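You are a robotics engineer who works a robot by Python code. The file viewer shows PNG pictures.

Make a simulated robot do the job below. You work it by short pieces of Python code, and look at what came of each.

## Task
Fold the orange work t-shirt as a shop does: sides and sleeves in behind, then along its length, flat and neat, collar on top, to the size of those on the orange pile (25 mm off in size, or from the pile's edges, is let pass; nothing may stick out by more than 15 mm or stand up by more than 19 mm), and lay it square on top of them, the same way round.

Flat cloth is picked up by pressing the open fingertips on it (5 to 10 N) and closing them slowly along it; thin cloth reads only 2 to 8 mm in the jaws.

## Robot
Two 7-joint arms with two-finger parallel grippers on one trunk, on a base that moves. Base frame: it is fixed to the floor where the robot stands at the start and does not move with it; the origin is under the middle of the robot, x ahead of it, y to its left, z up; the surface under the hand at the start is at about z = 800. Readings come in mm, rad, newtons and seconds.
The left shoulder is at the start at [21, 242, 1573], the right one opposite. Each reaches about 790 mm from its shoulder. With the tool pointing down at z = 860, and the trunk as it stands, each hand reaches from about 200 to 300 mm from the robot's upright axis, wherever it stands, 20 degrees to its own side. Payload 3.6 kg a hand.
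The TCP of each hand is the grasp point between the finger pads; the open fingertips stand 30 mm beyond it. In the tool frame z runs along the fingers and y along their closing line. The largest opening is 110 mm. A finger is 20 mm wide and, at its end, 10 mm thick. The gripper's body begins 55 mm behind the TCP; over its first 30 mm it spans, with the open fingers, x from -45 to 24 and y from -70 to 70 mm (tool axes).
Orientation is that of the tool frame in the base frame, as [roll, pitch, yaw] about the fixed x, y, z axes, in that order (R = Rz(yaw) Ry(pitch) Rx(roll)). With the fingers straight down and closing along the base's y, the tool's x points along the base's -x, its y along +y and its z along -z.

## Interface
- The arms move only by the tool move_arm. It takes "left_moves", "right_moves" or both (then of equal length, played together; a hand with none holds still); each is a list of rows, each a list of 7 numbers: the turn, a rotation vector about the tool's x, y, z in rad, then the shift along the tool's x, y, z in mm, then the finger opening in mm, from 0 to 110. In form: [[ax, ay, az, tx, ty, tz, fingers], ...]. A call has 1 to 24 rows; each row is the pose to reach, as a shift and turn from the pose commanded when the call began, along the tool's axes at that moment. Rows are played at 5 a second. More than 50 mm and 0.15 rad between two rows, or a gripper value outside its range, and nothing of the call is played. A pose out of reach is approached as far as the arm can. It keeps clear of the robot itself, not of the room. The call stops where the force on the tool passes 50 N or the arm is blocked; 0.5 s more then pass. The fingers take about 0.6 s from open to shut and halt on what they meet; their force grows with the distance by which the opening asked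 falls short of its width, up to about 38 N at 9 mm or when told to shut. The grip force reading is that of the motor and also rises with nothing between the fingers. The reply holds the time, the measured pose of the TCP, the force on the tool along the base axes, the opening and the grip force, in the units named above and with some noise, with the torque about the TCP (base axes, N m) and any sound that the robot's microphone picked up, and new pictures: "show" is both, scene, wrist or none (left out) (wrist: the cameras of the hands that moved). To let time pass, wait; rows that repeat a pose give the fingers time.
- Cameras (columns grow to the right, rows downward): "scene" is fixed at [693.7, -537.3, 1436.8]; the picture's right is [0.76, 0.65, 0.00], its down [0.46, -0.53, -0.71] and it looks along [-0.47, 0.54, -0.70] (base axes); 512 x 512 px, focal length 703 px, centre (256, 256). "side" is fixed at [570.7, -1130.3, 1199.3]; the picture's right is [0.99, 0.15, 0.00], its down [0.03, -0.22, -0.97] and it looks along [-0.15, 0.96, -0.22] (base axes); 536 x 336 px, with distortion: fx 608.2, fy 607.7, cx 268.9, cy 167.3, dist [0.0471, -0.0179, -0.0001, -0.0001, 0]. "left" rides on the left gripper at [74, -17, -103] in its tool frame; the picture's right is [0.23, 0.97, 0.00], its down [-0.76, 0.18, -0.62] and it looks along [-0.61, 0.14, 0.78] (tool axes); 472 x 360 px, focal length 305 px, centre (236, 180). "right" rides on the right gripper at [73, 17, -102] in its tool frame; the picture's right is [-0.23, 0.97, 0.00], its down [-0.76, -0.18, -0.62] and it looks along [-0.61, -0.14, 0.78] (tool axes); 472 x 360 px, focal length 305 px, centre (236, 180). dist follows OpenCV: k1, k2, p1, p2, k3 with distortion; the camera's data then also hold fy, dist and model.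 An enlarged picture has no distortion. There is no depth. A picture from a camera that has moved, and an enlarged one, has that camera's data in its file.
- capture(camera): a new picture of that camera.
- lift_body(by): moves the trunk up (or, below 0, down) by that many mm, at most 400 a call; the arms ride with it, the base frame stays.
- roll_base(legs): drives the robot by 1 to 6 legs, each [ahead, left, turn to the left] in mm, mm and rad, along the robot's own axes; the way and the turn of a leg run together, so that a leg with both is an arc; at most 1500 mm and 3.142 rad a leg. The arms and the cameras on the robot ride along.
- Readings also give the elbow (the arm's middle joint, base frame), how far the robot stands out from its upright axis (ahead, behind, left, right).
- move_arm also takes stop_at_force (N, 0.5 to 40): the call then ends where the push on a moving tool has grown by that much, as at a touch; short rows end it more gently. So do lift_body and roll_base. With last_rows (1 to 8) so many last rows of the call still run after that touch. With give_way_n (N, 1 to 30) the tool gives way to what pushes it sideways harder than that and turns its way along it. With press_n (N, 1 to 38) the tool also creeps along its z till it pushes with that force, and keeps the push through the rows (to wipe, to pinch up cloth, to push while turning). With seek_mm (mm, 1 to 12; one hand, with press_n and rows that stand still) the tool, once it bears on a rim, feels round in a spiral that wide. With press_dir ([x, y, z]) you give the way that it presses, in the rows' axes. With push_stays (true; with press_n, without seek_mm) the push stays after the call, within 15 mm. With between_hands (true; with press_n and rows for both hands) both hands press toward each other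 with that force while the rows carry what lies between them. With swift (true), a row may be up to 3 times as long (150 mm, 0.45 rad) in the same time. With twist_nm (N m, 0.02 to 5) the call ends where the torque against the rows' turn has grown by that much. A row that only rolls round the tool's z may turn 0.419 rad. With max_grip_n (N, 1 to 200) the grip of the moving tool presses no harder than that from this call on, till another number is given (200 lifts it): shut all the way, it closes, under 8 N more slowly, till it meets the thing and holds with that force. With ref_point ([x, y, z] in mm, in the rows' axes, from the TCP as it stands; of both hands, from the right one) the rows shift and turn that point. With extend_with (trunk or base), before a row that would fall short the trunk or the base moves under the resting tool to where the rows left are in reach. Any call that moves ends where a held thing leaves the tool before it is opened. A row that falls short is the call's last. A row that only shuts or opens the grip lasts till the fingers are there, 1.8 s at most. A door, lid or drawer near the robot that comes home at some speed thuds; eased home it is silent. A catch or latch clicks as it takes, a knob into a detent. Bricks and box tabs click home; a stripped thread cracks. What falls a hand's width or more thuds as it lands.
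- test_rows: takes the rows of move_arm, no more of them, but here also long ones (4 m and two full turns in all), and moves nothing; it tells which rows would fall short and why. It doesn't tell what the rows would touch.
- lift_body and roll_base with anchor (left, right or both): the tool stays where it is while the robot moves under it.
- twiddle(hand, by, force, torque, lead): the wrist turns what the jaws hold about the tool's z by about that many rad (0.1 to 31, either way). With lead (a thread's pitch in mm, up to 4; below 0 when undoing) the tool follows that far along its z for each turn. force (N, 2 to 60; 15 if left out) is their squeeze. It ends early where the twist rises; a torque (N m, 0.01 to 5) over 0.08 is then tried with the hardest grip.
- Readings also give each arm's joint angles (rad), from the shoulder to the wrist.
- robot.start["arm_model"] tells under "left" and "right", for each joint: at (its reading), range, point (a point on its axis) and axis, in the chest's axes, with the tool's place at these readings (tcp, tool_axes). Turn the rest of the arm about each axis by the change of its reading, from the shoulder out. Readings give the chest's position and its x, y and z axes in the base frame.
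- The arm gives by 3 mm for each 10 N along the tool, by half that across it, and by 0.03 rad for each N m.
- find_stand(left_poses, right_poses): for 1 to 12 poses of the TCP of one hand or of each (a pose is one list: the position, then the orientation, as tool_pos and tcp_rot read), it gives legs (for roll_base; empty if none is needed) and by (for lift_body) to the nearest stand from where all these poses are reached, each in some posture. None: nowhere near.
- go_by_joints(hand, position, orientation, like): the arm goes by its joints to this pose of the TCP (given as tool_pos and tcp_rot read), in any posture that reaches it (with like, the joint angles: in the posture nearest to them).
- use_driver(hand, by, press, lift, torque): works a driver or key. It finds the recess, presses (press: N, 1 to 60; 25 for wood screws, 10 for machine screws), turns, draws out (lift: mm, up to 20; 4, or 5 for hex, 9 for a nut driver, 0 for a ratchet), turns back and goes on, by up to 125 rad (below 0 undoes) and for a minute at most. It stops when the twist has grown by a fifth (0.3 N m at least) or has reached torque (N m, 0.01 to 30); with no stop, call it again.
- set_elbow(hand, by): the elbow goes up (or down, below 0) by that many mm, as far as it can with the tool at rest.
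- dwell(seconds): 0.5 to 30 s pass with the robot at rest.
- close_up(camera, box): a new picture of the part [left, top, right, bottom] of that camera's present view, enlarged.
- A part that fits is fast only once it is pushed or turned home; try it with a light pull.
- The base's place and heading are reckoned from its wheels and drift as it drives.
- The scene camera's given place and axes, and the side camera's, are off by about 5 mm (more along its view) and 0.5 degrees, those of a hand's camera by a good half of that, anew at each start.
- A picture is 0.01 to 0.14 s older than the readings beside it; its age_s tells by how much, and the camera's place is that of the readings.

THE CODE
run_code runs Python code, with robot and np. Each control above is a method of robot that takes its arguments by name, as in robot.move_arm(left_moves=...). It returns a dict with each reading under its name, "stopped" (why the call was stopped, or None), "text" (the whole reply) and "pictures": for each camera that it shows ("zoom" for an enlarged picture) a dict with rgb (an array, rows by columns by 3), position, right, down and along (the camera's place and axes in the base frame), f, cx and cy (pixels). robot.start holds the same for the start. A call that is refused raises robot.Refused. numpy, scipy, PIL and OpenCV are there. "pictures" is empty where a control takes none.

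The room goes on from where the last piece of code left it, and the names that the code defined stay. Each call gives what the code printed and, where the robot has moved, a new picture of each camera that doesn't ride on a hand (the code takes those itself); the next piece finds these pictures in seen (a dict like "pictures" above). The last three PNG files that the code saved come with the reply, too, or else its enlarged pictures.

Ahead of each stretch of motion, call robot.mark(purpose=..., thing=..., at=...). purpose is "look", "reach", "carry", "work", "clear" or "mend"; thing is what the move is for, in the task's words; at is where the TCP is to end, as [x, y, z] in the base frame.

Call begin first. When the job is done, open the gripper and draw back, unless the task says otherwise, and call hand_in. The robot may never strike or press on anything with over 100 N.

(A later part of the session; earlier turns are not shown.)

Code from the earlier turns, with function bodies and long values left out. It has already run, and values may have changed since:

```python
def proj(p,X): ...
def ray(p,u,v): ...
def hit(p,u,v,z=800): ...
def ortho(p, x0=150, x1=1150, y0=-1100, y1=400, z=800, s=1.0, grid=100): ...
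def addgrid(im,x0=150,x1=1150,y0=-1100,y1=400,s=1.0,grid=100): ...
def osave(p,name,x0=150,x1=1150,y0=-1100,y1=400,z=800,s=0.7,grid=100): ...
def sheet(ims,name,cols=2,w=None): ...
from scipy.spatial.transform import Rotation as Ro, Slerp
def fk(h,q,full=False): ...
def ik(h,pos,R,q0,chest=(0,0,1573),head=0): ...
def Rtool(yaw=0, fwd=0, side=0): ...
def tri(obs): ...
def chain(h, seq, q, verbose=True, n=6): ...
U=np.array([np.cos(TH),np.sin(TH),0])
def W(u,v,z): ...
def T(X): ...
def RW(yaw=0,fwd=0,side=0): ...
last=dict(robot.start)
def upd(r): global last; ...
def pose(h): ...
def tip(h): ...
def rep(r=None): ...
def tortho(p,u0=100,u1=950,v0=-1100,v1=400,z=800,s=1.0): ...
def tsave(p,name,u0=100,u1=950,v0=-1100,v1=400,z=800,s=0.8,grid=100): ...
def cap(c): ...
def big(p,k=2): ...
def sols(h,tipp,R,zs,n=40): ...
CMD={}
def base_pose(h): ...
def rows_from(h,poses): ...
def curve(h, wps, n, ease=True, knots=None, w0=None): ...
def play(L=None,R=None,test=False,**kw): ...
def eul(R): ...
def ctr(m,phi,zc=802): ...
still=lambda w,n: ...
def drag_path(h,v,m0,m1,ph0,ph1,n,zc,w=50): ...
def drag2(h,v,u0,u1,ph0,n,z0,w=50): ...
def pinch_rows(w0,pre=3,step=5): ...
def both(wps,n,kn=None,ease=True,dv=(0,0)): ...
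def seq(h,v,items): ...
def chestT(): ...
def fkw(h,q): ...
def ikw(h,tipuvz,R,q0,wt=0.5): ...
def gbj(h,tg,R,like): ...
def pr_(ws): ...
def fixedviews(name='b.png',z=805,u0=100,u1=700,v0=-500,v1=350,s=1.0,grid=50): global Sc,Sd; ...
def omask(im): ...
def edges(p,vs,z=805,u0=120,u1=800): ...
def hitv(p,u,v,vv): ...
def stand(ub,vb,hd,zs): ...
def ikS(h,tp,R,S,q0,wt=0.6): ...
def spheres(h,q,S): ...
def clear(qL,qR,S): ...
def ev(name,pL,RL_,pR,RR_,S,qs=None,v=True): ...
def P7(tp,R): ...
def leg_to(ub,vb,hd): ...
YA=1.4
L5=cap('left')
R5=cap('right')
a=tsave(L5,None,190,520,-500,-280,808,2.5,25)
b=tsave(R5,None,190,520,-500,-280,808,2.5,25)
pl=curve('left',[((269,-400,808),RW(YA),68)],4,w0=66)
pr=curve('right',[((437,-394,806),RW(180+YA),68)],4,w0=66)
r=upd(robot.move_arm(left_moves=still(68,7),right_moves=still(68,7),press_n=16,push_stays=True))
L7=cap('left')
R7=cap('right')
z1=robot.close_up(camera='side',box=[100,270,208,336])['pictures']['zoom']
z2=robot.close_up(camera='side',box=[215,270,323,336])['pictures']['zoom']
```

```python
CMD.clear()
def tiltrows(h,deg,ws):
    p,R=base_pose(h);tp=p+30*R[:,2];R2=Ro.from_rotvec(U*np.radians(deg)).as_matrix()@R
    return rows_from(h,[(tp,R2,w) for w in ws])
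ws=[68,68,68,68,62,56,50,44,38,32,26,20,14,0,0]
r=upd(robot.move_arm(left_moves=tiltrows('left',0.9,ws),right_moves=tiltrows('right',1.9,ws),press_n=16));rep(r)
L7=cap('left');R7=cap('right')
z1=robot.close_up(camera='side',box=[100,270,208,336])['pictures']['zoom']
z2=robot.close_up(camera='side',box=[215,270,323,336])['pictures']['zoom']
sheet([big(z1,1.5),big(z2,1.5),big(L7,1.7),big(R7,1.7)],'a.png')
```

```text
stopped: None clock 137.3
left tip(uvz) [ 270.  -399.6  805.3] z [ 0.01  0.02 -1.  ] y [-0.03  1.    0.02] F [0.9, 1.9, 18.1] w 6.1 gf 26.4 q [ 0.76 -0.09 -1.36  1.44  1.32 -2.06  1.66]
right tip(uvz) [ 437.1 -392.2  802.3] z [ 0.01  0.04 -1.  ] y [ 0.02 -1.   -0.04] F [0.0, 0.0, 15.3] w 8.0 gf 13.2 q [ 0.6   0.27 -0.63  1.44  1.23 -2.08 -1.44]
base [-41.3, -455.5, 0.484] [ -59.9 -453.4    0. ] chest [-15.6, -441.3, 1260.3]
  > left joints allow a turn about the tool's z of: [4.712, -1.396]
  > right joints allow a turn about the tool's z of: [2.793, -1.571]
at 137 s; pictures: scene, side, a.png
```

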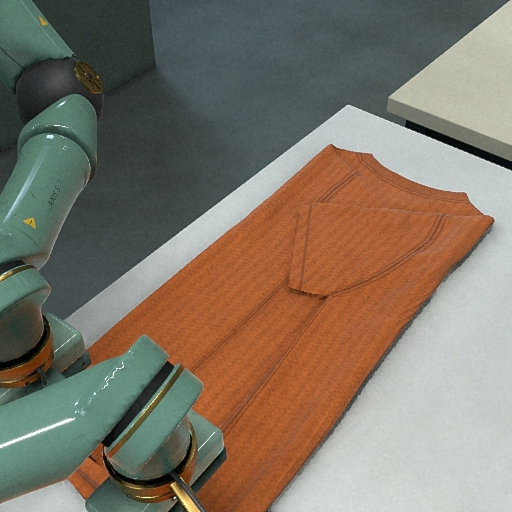

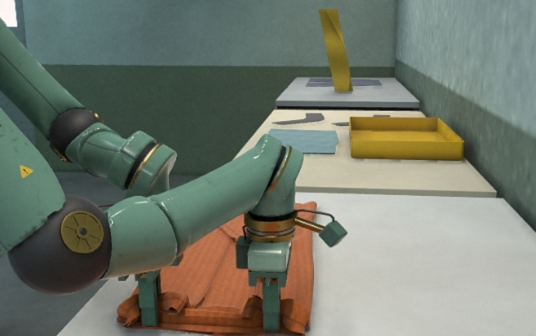

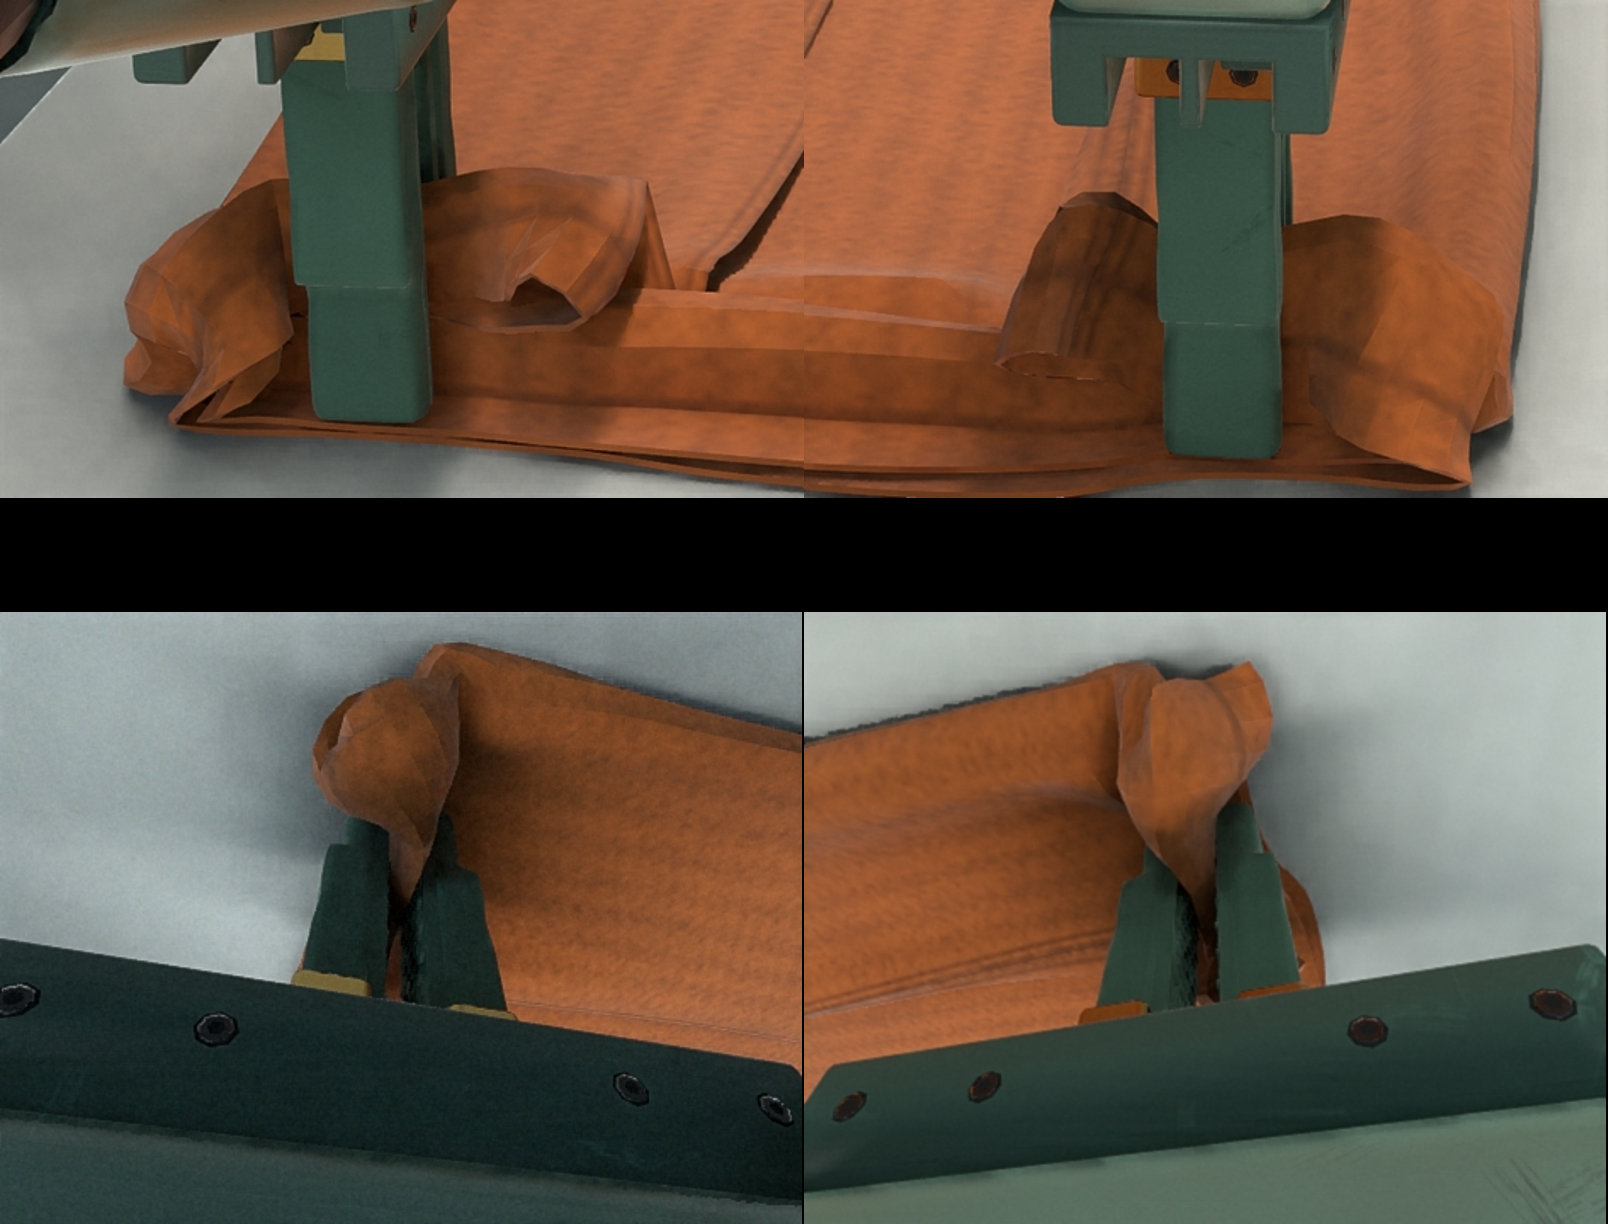

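```python
CMD.clear()
robot.mark(purpose='work',thing='orange work t-shirt: fold the hem up to the collar',at=[float(x) for x in W(256,124,850)])
pl=curve('left',[((269,-392,835),RW(YA),0),((268,-362,895),RW(YA),0)],8,ease='in');pr=curve('right',[((437,-387,832),RW(180+YA),0),((437,-357,892),RW(180+YA),0)],8,ease='in')
r=play(pl,pr);rep(r)
L7=cap('left');R7=cap('right')
z1=robot.close_up(camera='side',box=[95,200,330,336])['pictures']['zoom']
z2=robot.close_up(camera='scene',box=[270,110,512,352])['pictures']['zoom']
sheet([big(z1,1.5),big(z2,1.),big(L7,1.7),big(R7,1.7)],'a.png')
fixedviews()
```

```text
stopped: None clock 140.1
left tip(uvz) [ 267.5 -362.2  887.6] z [-0.01 -0.   -1.  ] y [-0.02  1.   -0.  ] F [1.1, 0.4, -0.5] w 5.9 gf 25.8 q [ 0.92  0.02 -1.31  1.69  1.7  -2.32  1.9 ]
right tip(uvz) [ 437.6 -358.5  884.7] z [-0.01 -0.   -1.  ] y [ 0.02 -1.    0.  ] F [-1.3, -0.3, -0.2] w 7.3 gf 11.5 q [ 0.76  0.2  -0.64  1.49  1.53 -2.49 -1.09]
base [-41.3, -455.5, 0.484] [ -59.9 -453.4    0. ] chest [-13.9, -440.9, 1260.5]
  > left joints allow a turn about the tool's z of: [4.887, -1.047]
  > right joints allow a turn about the tool's z of: [4.189, -1.92]
at 140 s; pictures: scene, side, a.png, b.png
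```

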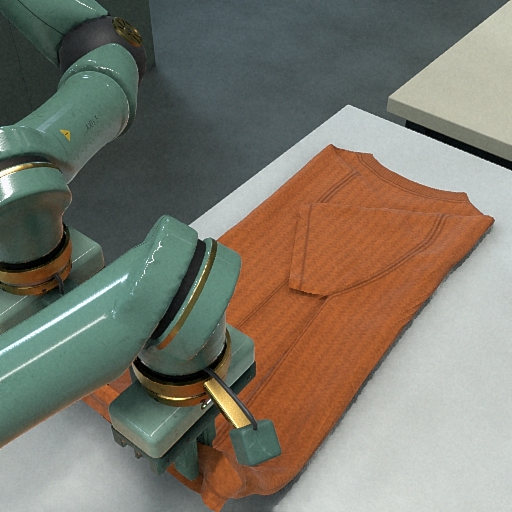

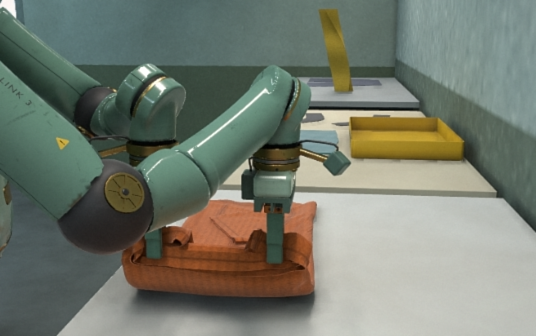

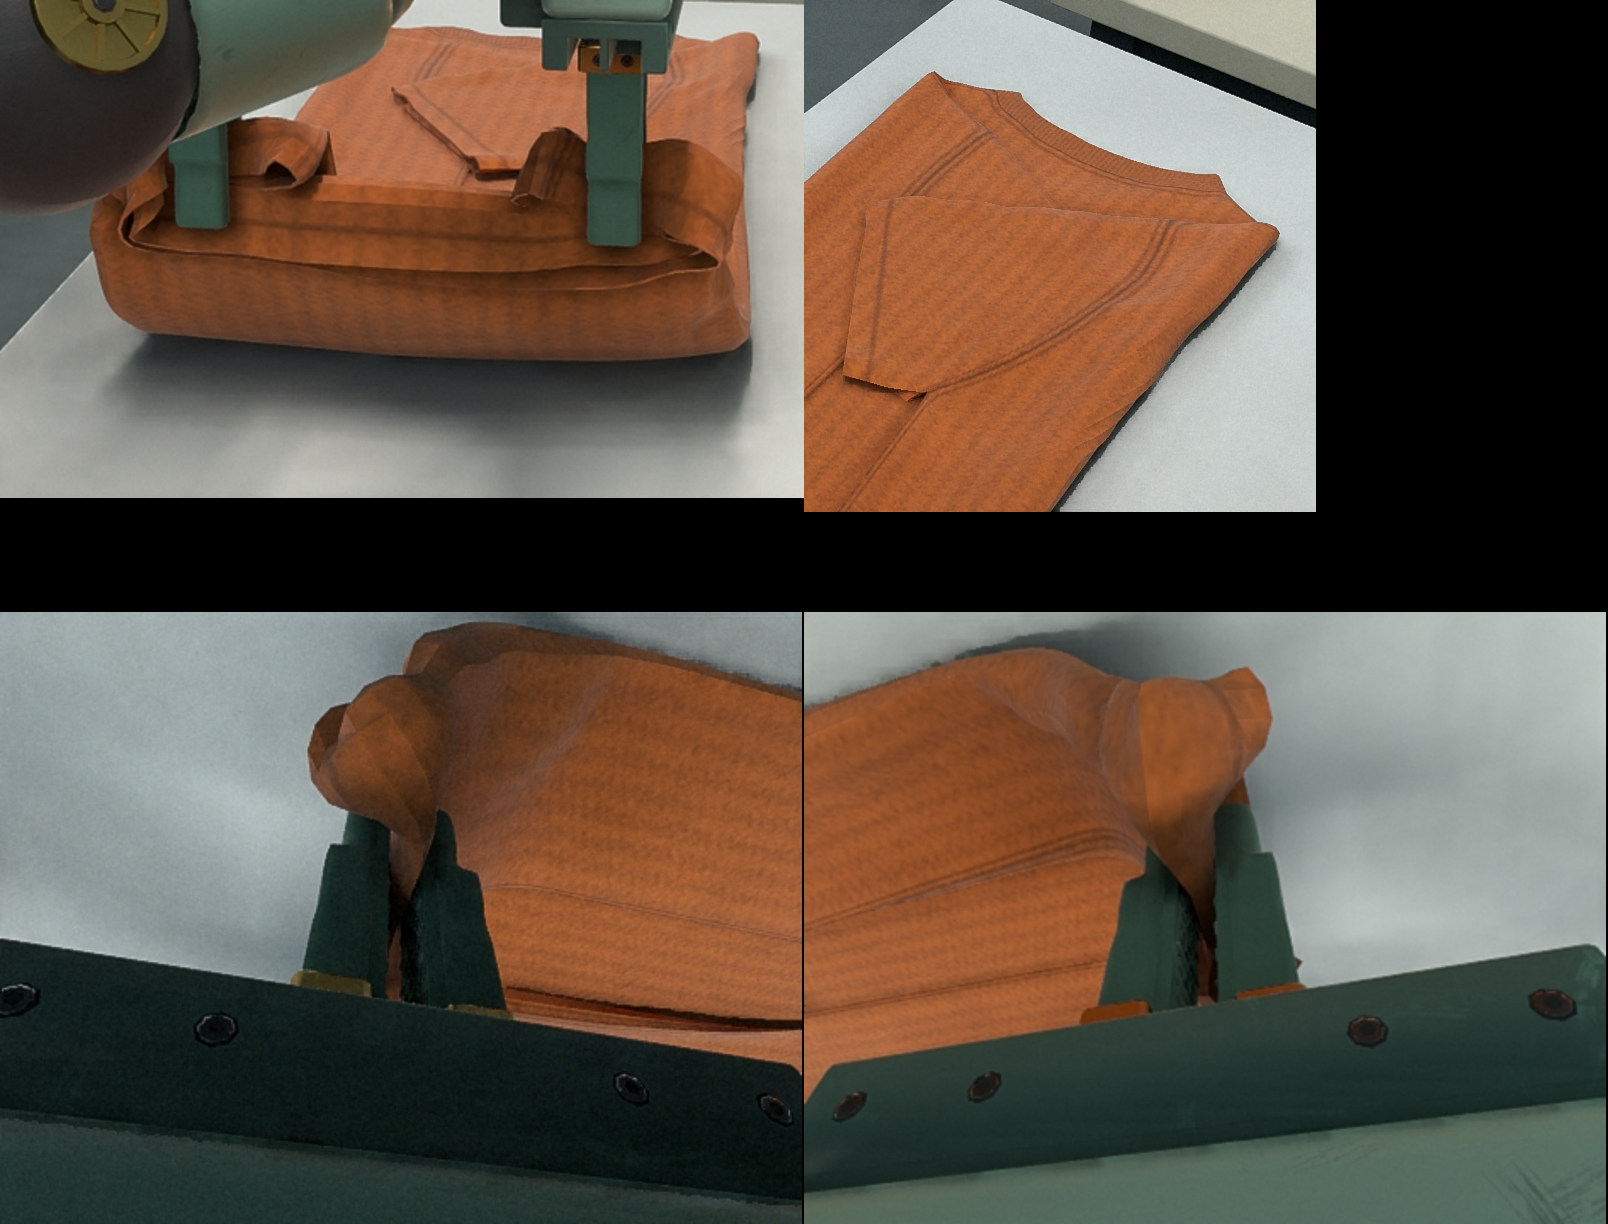

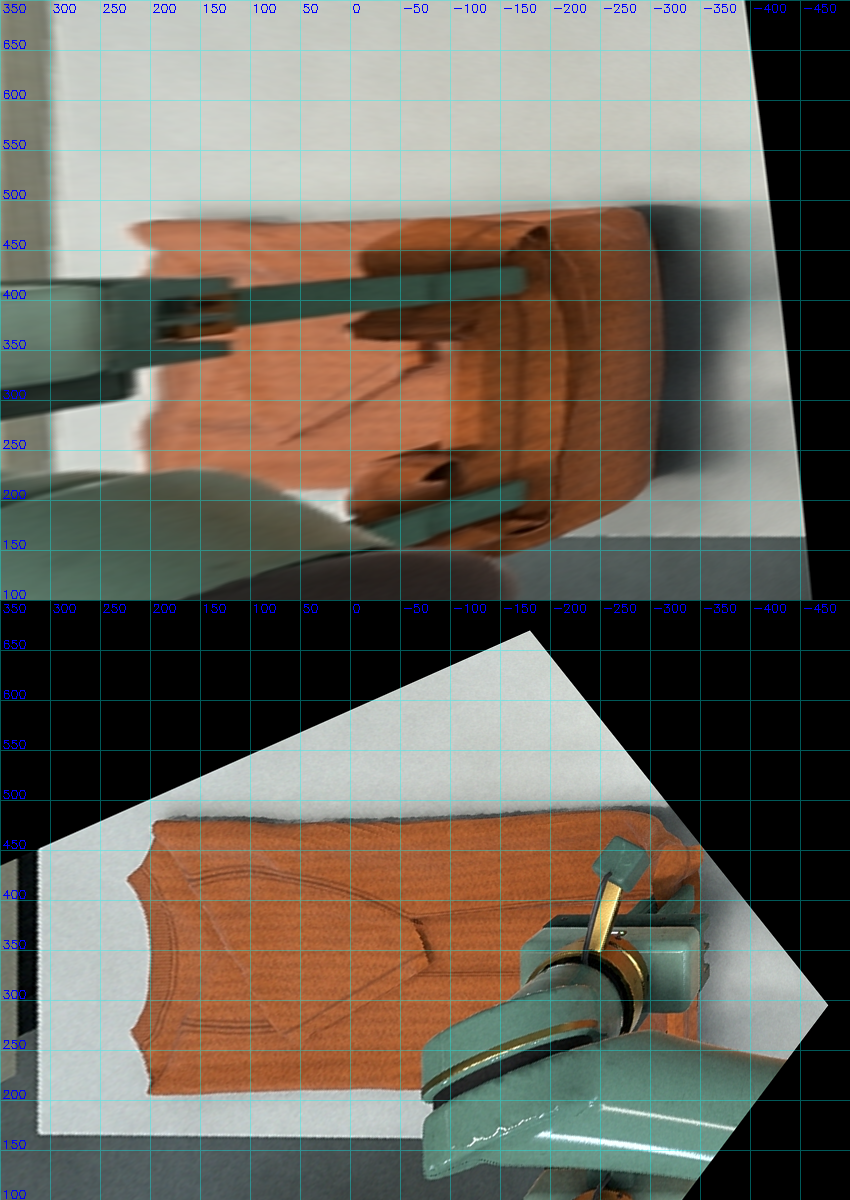

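```python
pl=curve('left',[((267,-315,985),RW(YA),0)],7,ease='out');pr=curve('right',[((436,-311,982),RW(180+YA),0)],7,ease='out')
t=play(pl,pr,test=True)
if 'every row' in t['text']:
    r=play(pl,pr);rep(r)
    lg=leg_to(-66,-453+350,25.35);lg[2]=0.0;print(lg)
    r=upd(robot.roll_base(legs=[lg]));CMD.clear();rep(r)
    L7=cap('left');R7=cap('right')
    sheet([big(L7,1.5),big(R7,1.5)],'a.png')
    fixedviews()
```

```text
every row is in reach
stopped: None clock 142.0
left tip(uvz) [ 266.  -314.8  985. ] z [-0. -0. -1.] y [-0.03  1.   -0.  ] F [0.8, 0.4, -0.9] w 5.9 gf 25.4 q [ 1.2   0.16 -1.29  1.88  2.1  -2.41  2.1 ]
right tip(uvz) [ 435.2 -310.6  981.7] z [ 0. -0. -1.] y [ 0.02 -1.    0.  ] F [-0.8, 0.0, -0.2] w 7.3 gf 11.5 q [ 1.16  0.25 -0.99  1.46  1.94 -2.44 -0.82]
base [-41.3, -455.5, 0.484] [ -59.9 -453.4    0. ] chest [-13.6, -440.7, 1260.2]
  > left joints allow a turn about the tool's z of: [5.236, -1.047]
  > right joints allow a turn about the tool's z of: [4.538, -2.269]
[144.64519764244866, 319.23513227170946, 0.0]
stopped: None clock 144.9
left tip(uvz) [255.6  35.1 985. ] z [ 0. -0. -1.] y [-0.03  1.   -0.  ] F [0.6, 0.5, -0.5] w 5.9 gf 25.2 q [ 1.2   0.16 -1.28  1.88  2.1  -2.41  2.1 ]
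right tip(uvz) [424.5  40.3 981.4] z [ 0. -0. -1.] y [ 0.03 -1.    0.  ] F [-0.6, -0.1, -0.1] w 7.3 gf 11.1 q [ 1.16  0.25 -0.99  1.46  1.94 -2.44 -0.83]
base [-68.2, -109.0, 0.487] [ -72.6 -106.1    0. ] chest [-38.1, -92.8, 1260.3]
at 145 s; pictures: scene, side, a.png, b.png
```

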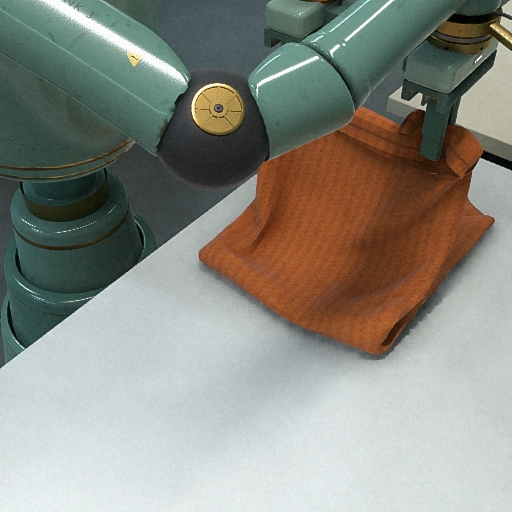

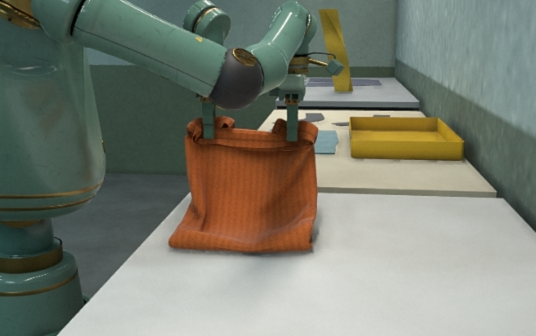

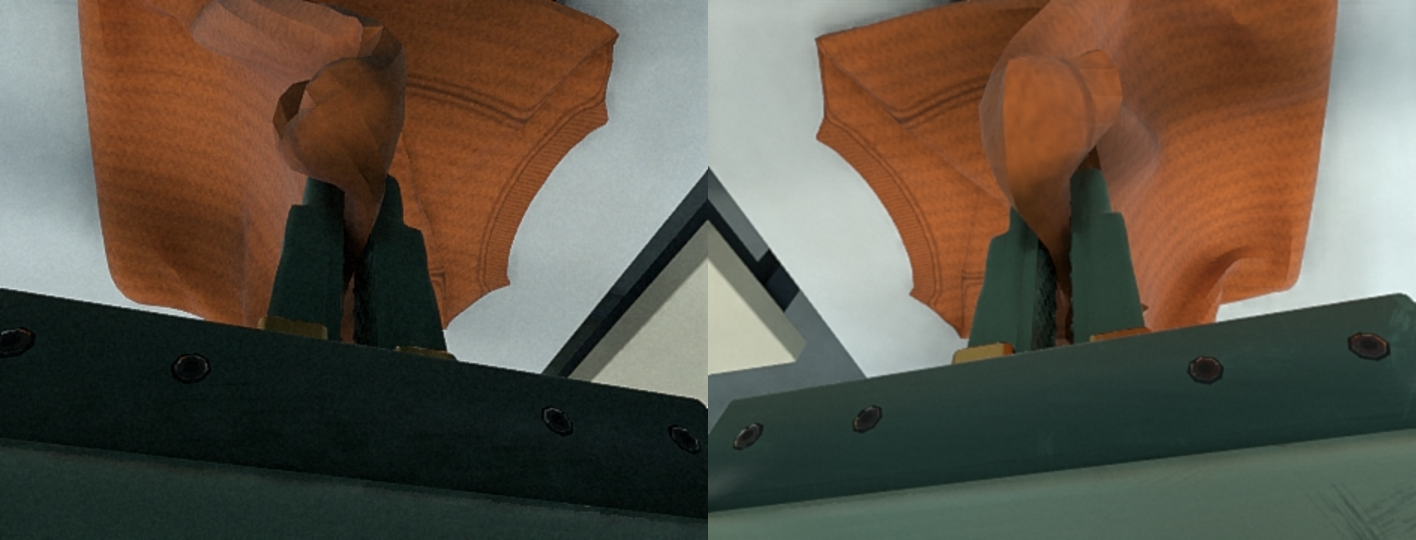

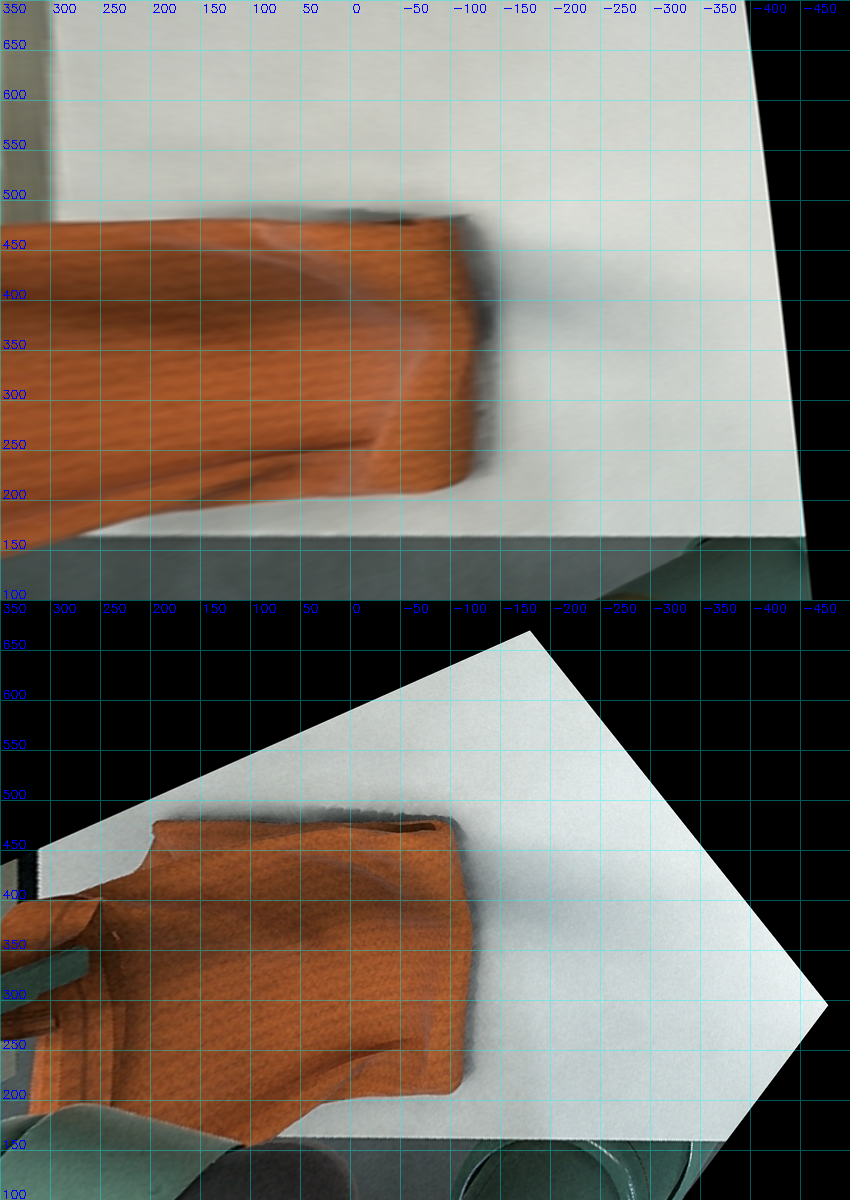

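```python
a=tsave(L7,None,170,520,-180,400,812,1.6,25);b=tsave(R7,None,170,520,-180,400,812,1.6,25)
sheet([a,b],'a.png',1)
for nm,pl_,pr2 in(('peak near',(607,122),(911,293)),('peak far',(509,285),(817,137)),('corner near',(618,35),(963,338))):
    print(nm,T(tri([(L7,pl_[0]/1.5,pl_[1]/1.5),(R7,(pr2[0]-708)/1.5,pr2[1]/1.5)])[0]))
print('fold L',[T(hit(L7,x/1.5,y/1.5,815)).round() for x,y in((80,10),(88,120),(103,230),(113,280))])
print('fold R',[T(hit(R7,(x-708)/1.5,y/1.5,815)).round() for x,y in((1336,10),(1325,120),(1308,220),(1300,275))])
```

```text
peak near [253.31 216.9  797.3 ]
peak far [407.96 219.86 801.  ]
corner near [201.53 181.99 812.3 ]
fold L [array([ 271., -129.,  815.]), array([ 339., -130.,  815.]), array([ 430., -127.,  815.]), array([ 482., -122.,  815.])]
fold R [array([ 422., -120.,  815.]), array([ 356., -124.,  815.]), array([ 277., -123.,  815.]), array([ 222., -123.,  815.])]
at 145 s; pictures: a.png
```

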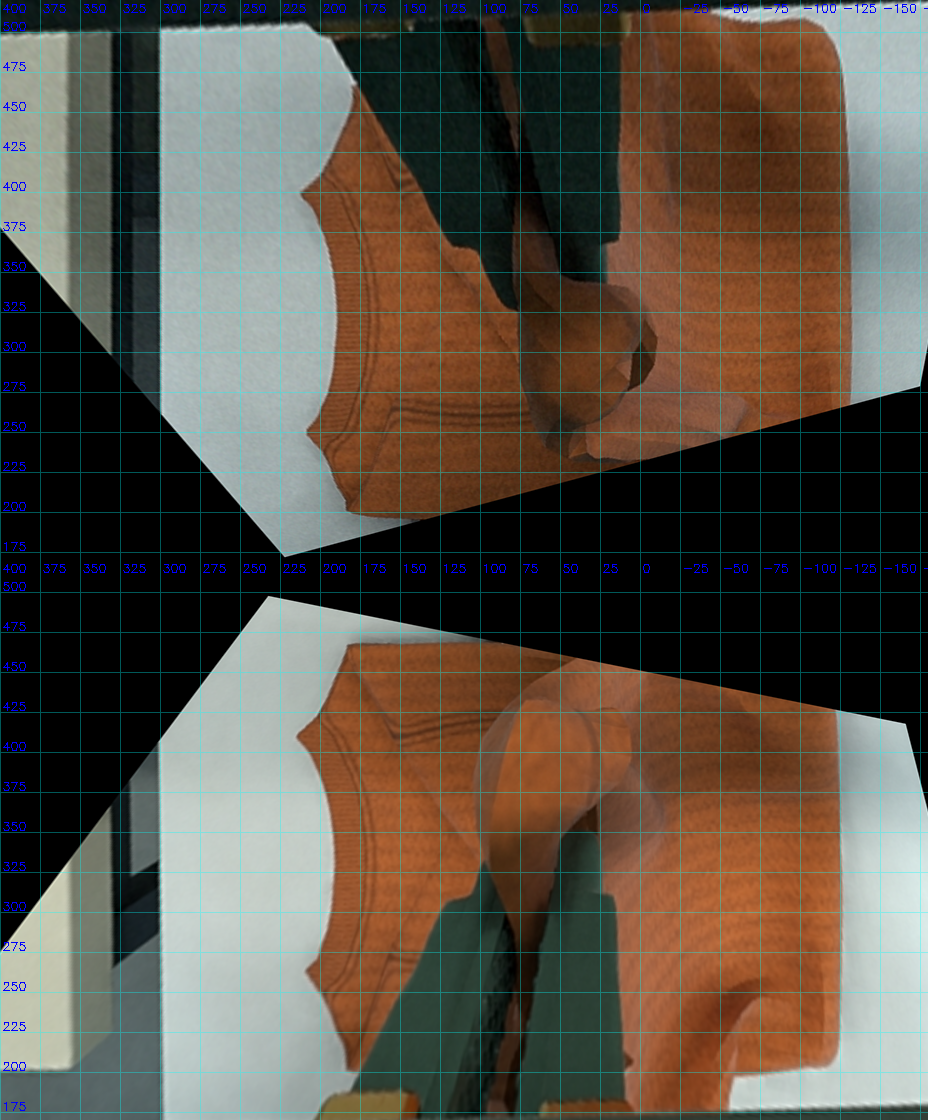

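```python
robot.mark(purpose='mend',thing='orange work t-shirt: set the length fold 10 mm further back',at=[float(x) for x in W(257,-20,980)])
uL,uR=254.5,423.5
def two(wps,n,kn=None,ease=True,dz=-3,w0=None):
    # wps: (v, z, side tilt, opening); the pair follows the strip's axis
    pl=curve('left',[((uL-0.015*(v-35),v,z),RW(YA,0,sd),w) for v,z,sd,w in wps],n,knots=kn,ease=ease,w0=w0)
    pr=curve('right',[((uR-0.015*(v-35),v+4,z+dz),RW(180+YA,0,sd),w) for v,z,sd,w in wps],n,knots=kn,ease=ease,w0=w0)
    return pl,pr
pl,pr=two([(-35,1038,0,0),(-105,1064,0,0),(-112,1045,0,0),(-75,1000,0,0),(-20,948,0,0)],22)
t=play(pl,pr,test=True)
```

```text
every row is in reach
at 145 s; pictures: scene, side
```

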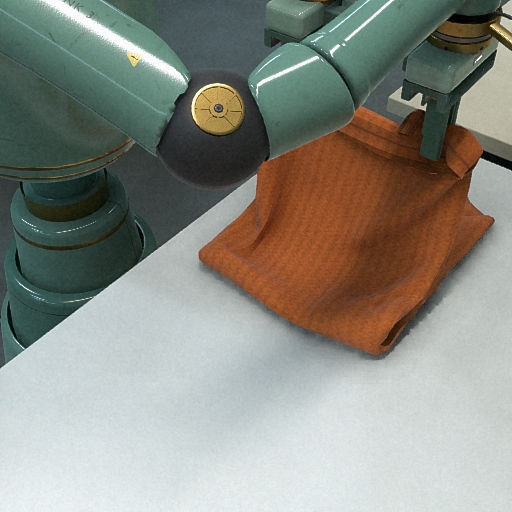

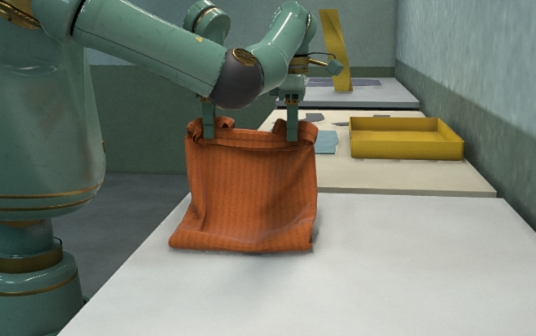

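```python
r=play(pl,pr);rep(r)
L7=cap('left');R7=cap('right')
sheet([big(L7,1.5),big(R7,1.5)],'a.png')
a=tsave(L7,None,170,520,-220,300,815,1.6,25);b=tsave(R7,None,170,520,-220,300,815,1.6,25)
sheet([a,b],'b.png',1)
```

```text
stopped: None clock 150.2
left tip(uvz) [255.  -20.9 947.8] z [ 0. -0. -1.] y [-0.03  1.   -0.  ] F [0.5, 0.3, -0.5] w 5.9 gf 25.9 q [ 1.12  0.02 -1.36  1.78  1.93 -2.34  2.08]
right tip(uvz) [424.3 -17.6 945.5] z [ 0.  0. -1.] y [ 0.02 -1.   -0.  ] F [-0.9, -0.5, 0.0] w 7.3 gf 11.3 q [ 1.06  0.44 -1.01  1.63  1.88 -2.32 -0.9 ]
base [-68.2, -109.4, 0.487] [ -72.6 -106.5    0. ] chest [-38.0, -94.2, 1259.7]
  > left joints allow a turn about the tool's z of: [5.236, -1.047]
  > right joints allow a turn about the tool's z of: [4.014, -2.269]
at 151 s; pictures: scene, side, a.png, b.png
```

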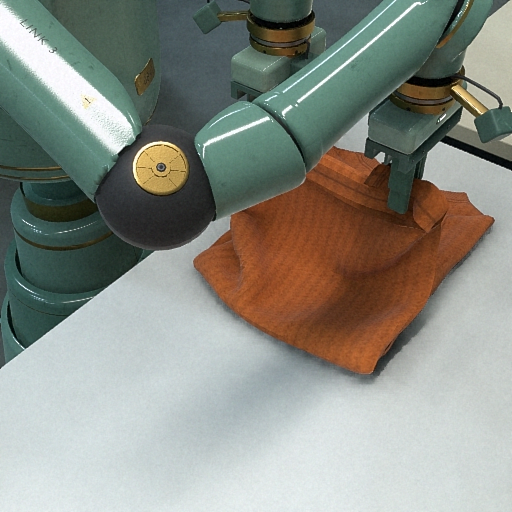

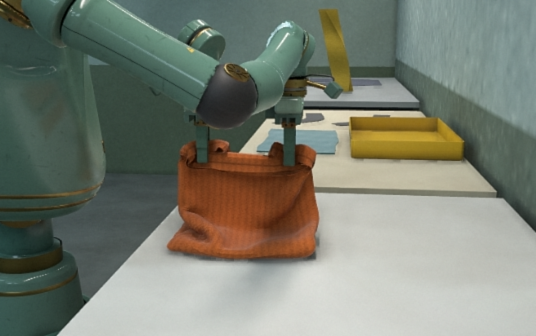

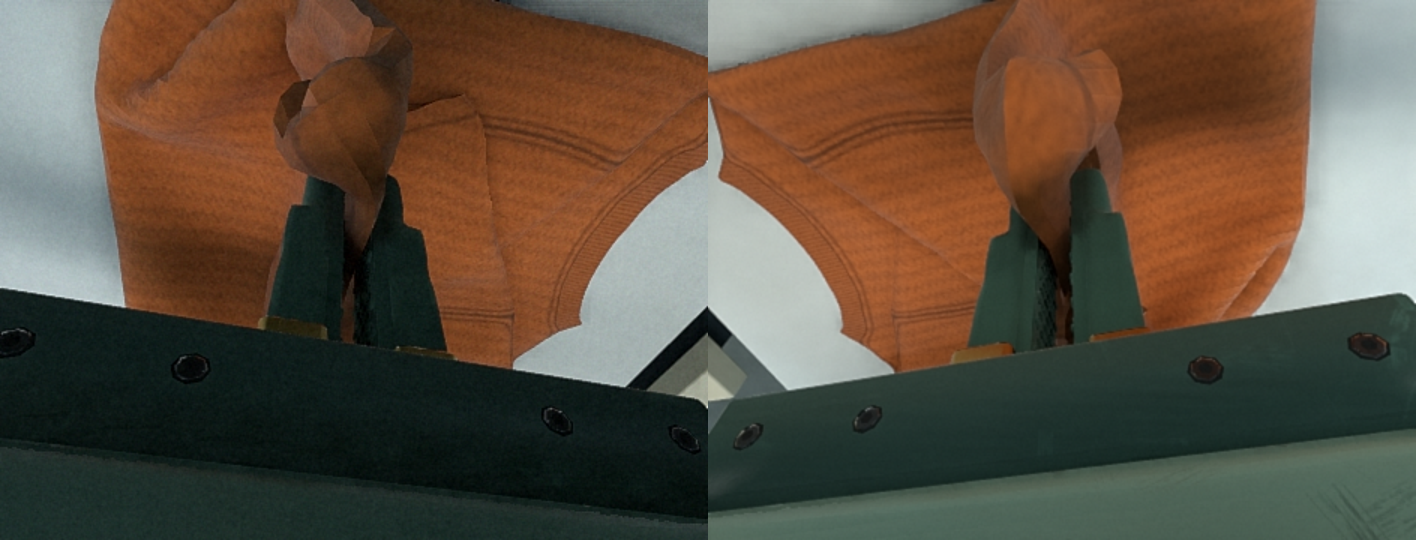

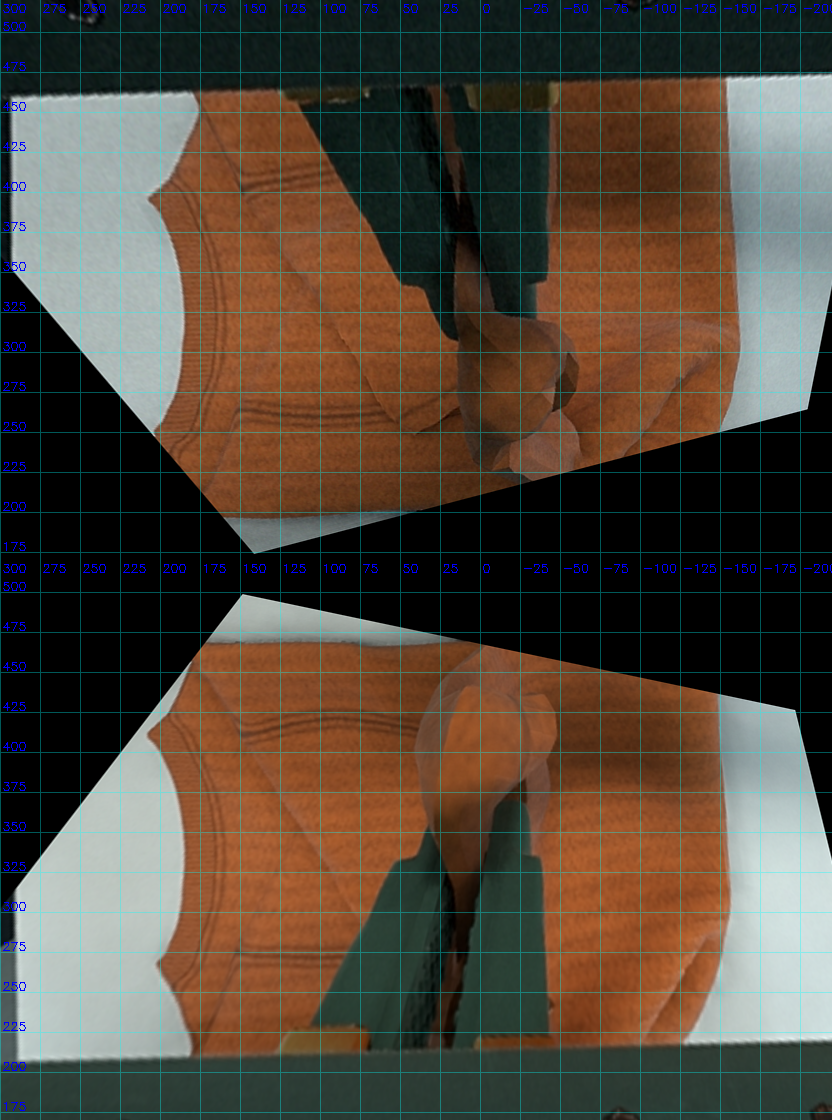

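```python
robot.mark(purpose='work',thing='orange work t-shirt: fold the hem up to the collar',at=[float(x) for x in W(253,113,850)])
pl,pr=two([(52,888,0,0)],7)
r=play(pl,pr)
lg=leg_to(-76,28,25.5);lg[2]=0.0;print(lg)
r=upd(robot.roll_base(legs=[lg],anchor='both'));CMD.clear();rep(r)
L7=cap('left');R7=cap('right')
sheet([big(L7,1.5),big(R7,1.5)],'a.png')
fixedviews(z=815,v0=-250,v1=400,u1=600,s=1.3)
```

```text
[54.92246883362591, 122.83421807446051, 0.0]
stopped: None clock 156.1
left tip(uvz) [253.1  54.3 888. ] z [ 0. -0. -1.] y [-0.03  1.   -0.  ] F [0.6, 0.4, -0.3] w 5.9 gf 25.5 q [ 0.92 -0.16 -1.38  1.56  1.64 -2.28  1.96]
right tip(uvz) [422.1  58.4 885.8] z [ 0. -0. -1.] y [ 0.02 -1.    0.  ] F [-0.8, -0.6, -0.2] w 7.3 gf 11.1 q [ 0.85  0.57 -0.93  1.71  1.69 -2.18 -1.1 ]
base [-75.1, 27.8, 0.491] [-73.9  30.9   0. ] chest [-49.0, 42.3, 1260.2]
at 156 s; pictures: scene, side, a.png, b.png
```

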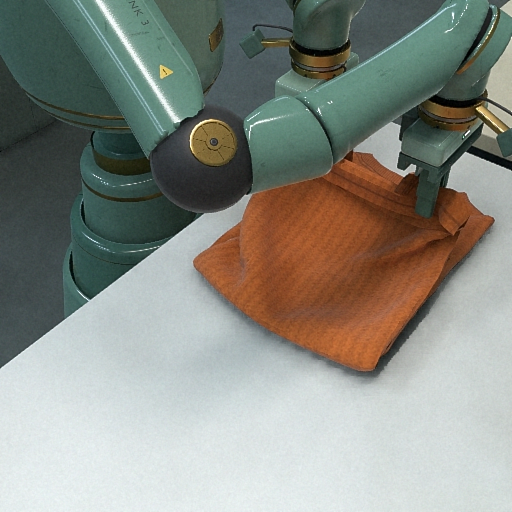

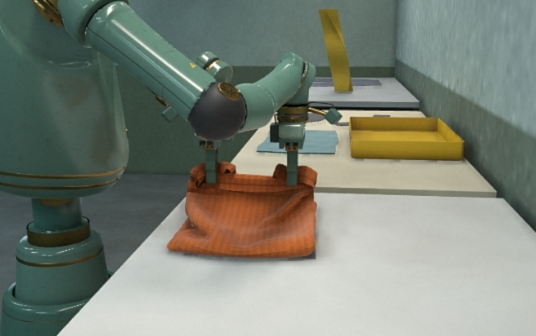

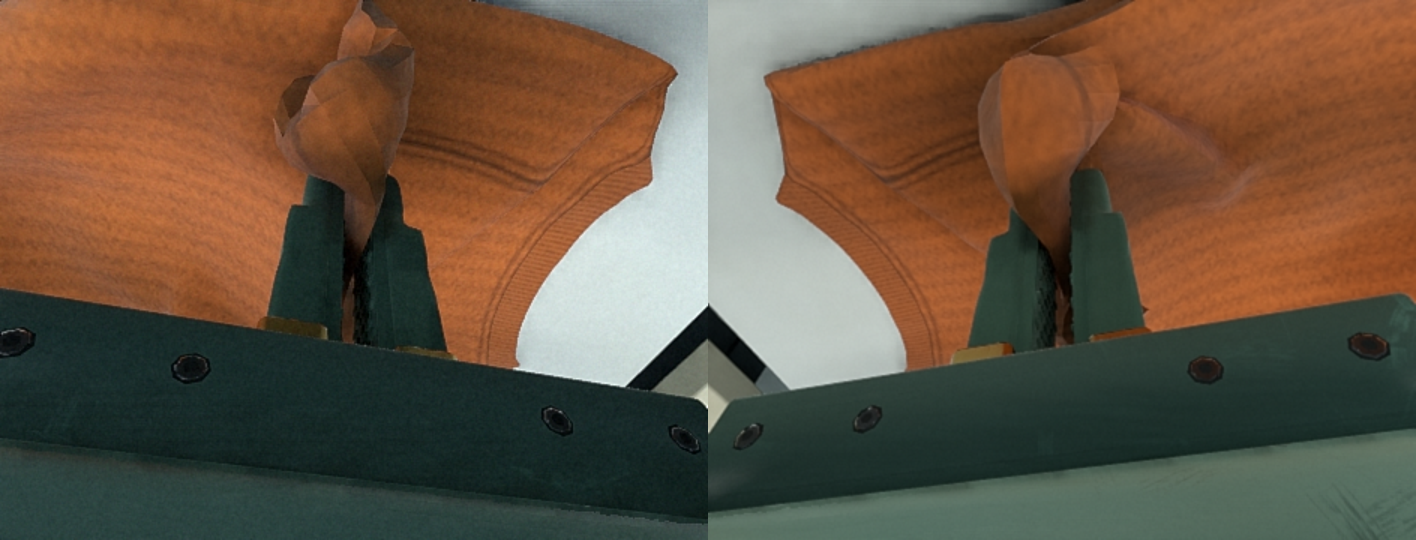

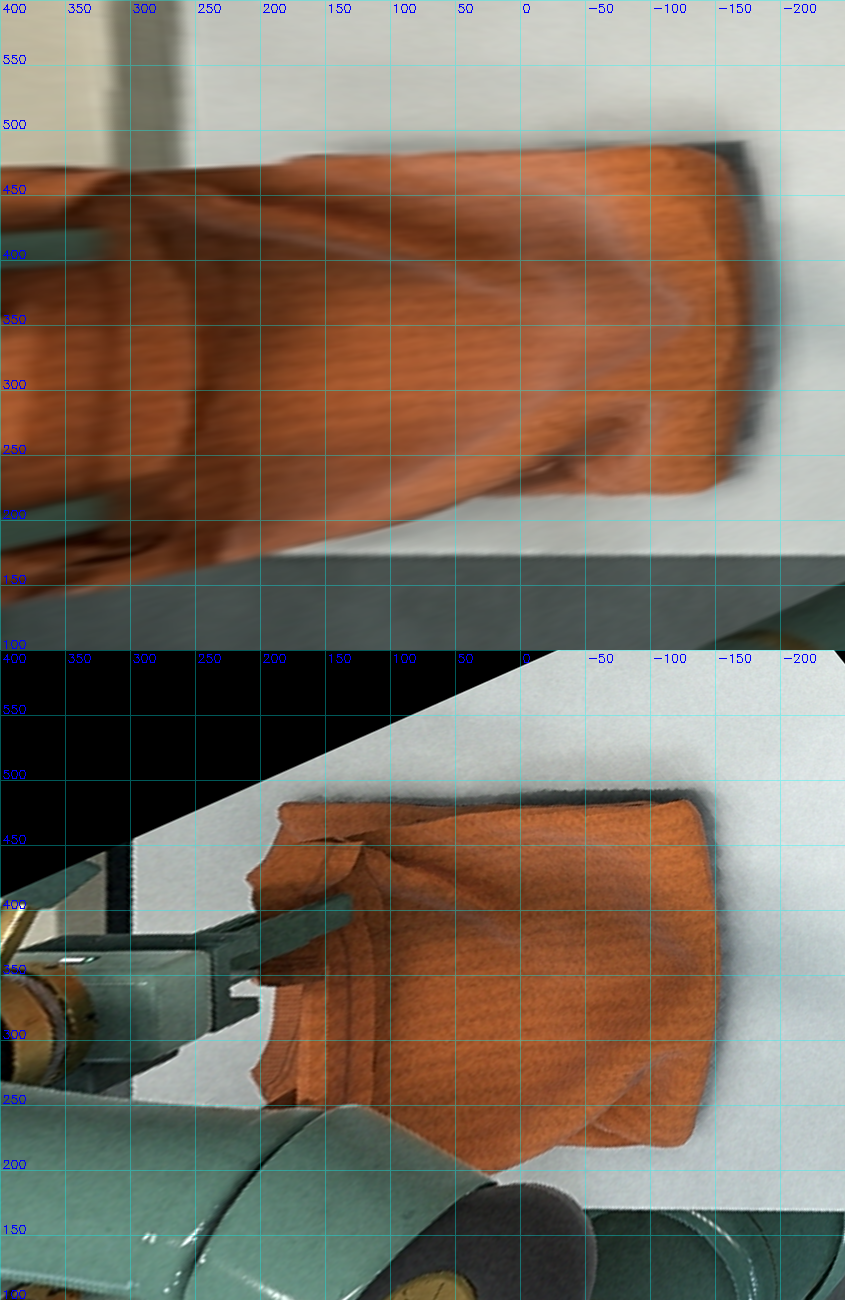

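```python
pl,pr=two([(88,856,-14,0),(113,829,-28,0)],10,dz=-2)
t=play(pl,pr,test=True)
if 'every row' in t['text']:
    r=play(pl,pr);rep(r)
    L7=cap('left');R7=cap('right')
    z1=robot.close_up(camera='side',box=[150,170,340,289])['pictures']['zoom']
    z2=robot.close_up(camera='scene',box=[180,90,512,422])['pictures']['zoom']
    sheet([big(L7,1.6),big(R7,1.6),big(z1,1.4),big(z2,1.1)],'a.png')
    fixedviews(z=815,v0=-250,v1=400,u1=600,s=1.3)
```

```text
every row is in reach
stopped: None clock 158.6
left tip(uvz) [254.  113.1 828.7] z [ 0.   -0.47 -0.88] y [-0.02  0.88 -0.47] F [1.1, -0.2, 0.0] w 5.7 gf 25.1 q [ 0.64  0.17 -1.06  1.62  1.49 -1.74  1.19]
right tip(uvz) [422.6 116.9 827.1] z [ 0.   -0.47 -0.88] y [ 0.02 -0.88  0.47] F [-0.7, -0.9, 0.2] w 7.3 gf 10.8 q [ 1.05  0.04 -1.21  0.87  1.62 -2.37 -1.06]
base [-75.1, 27.7, 0.491] [-73.9  30.8   0. ] chest [-48.5, 42.3, 1260.2]
  > left joints allow a turn about the tool's z of: [4.189, -1.745]
  > right joints allow a turn about the tool's z of: [4.014, -1.92]
at 159 s; pictures: scene, side, a.png, b.png
```

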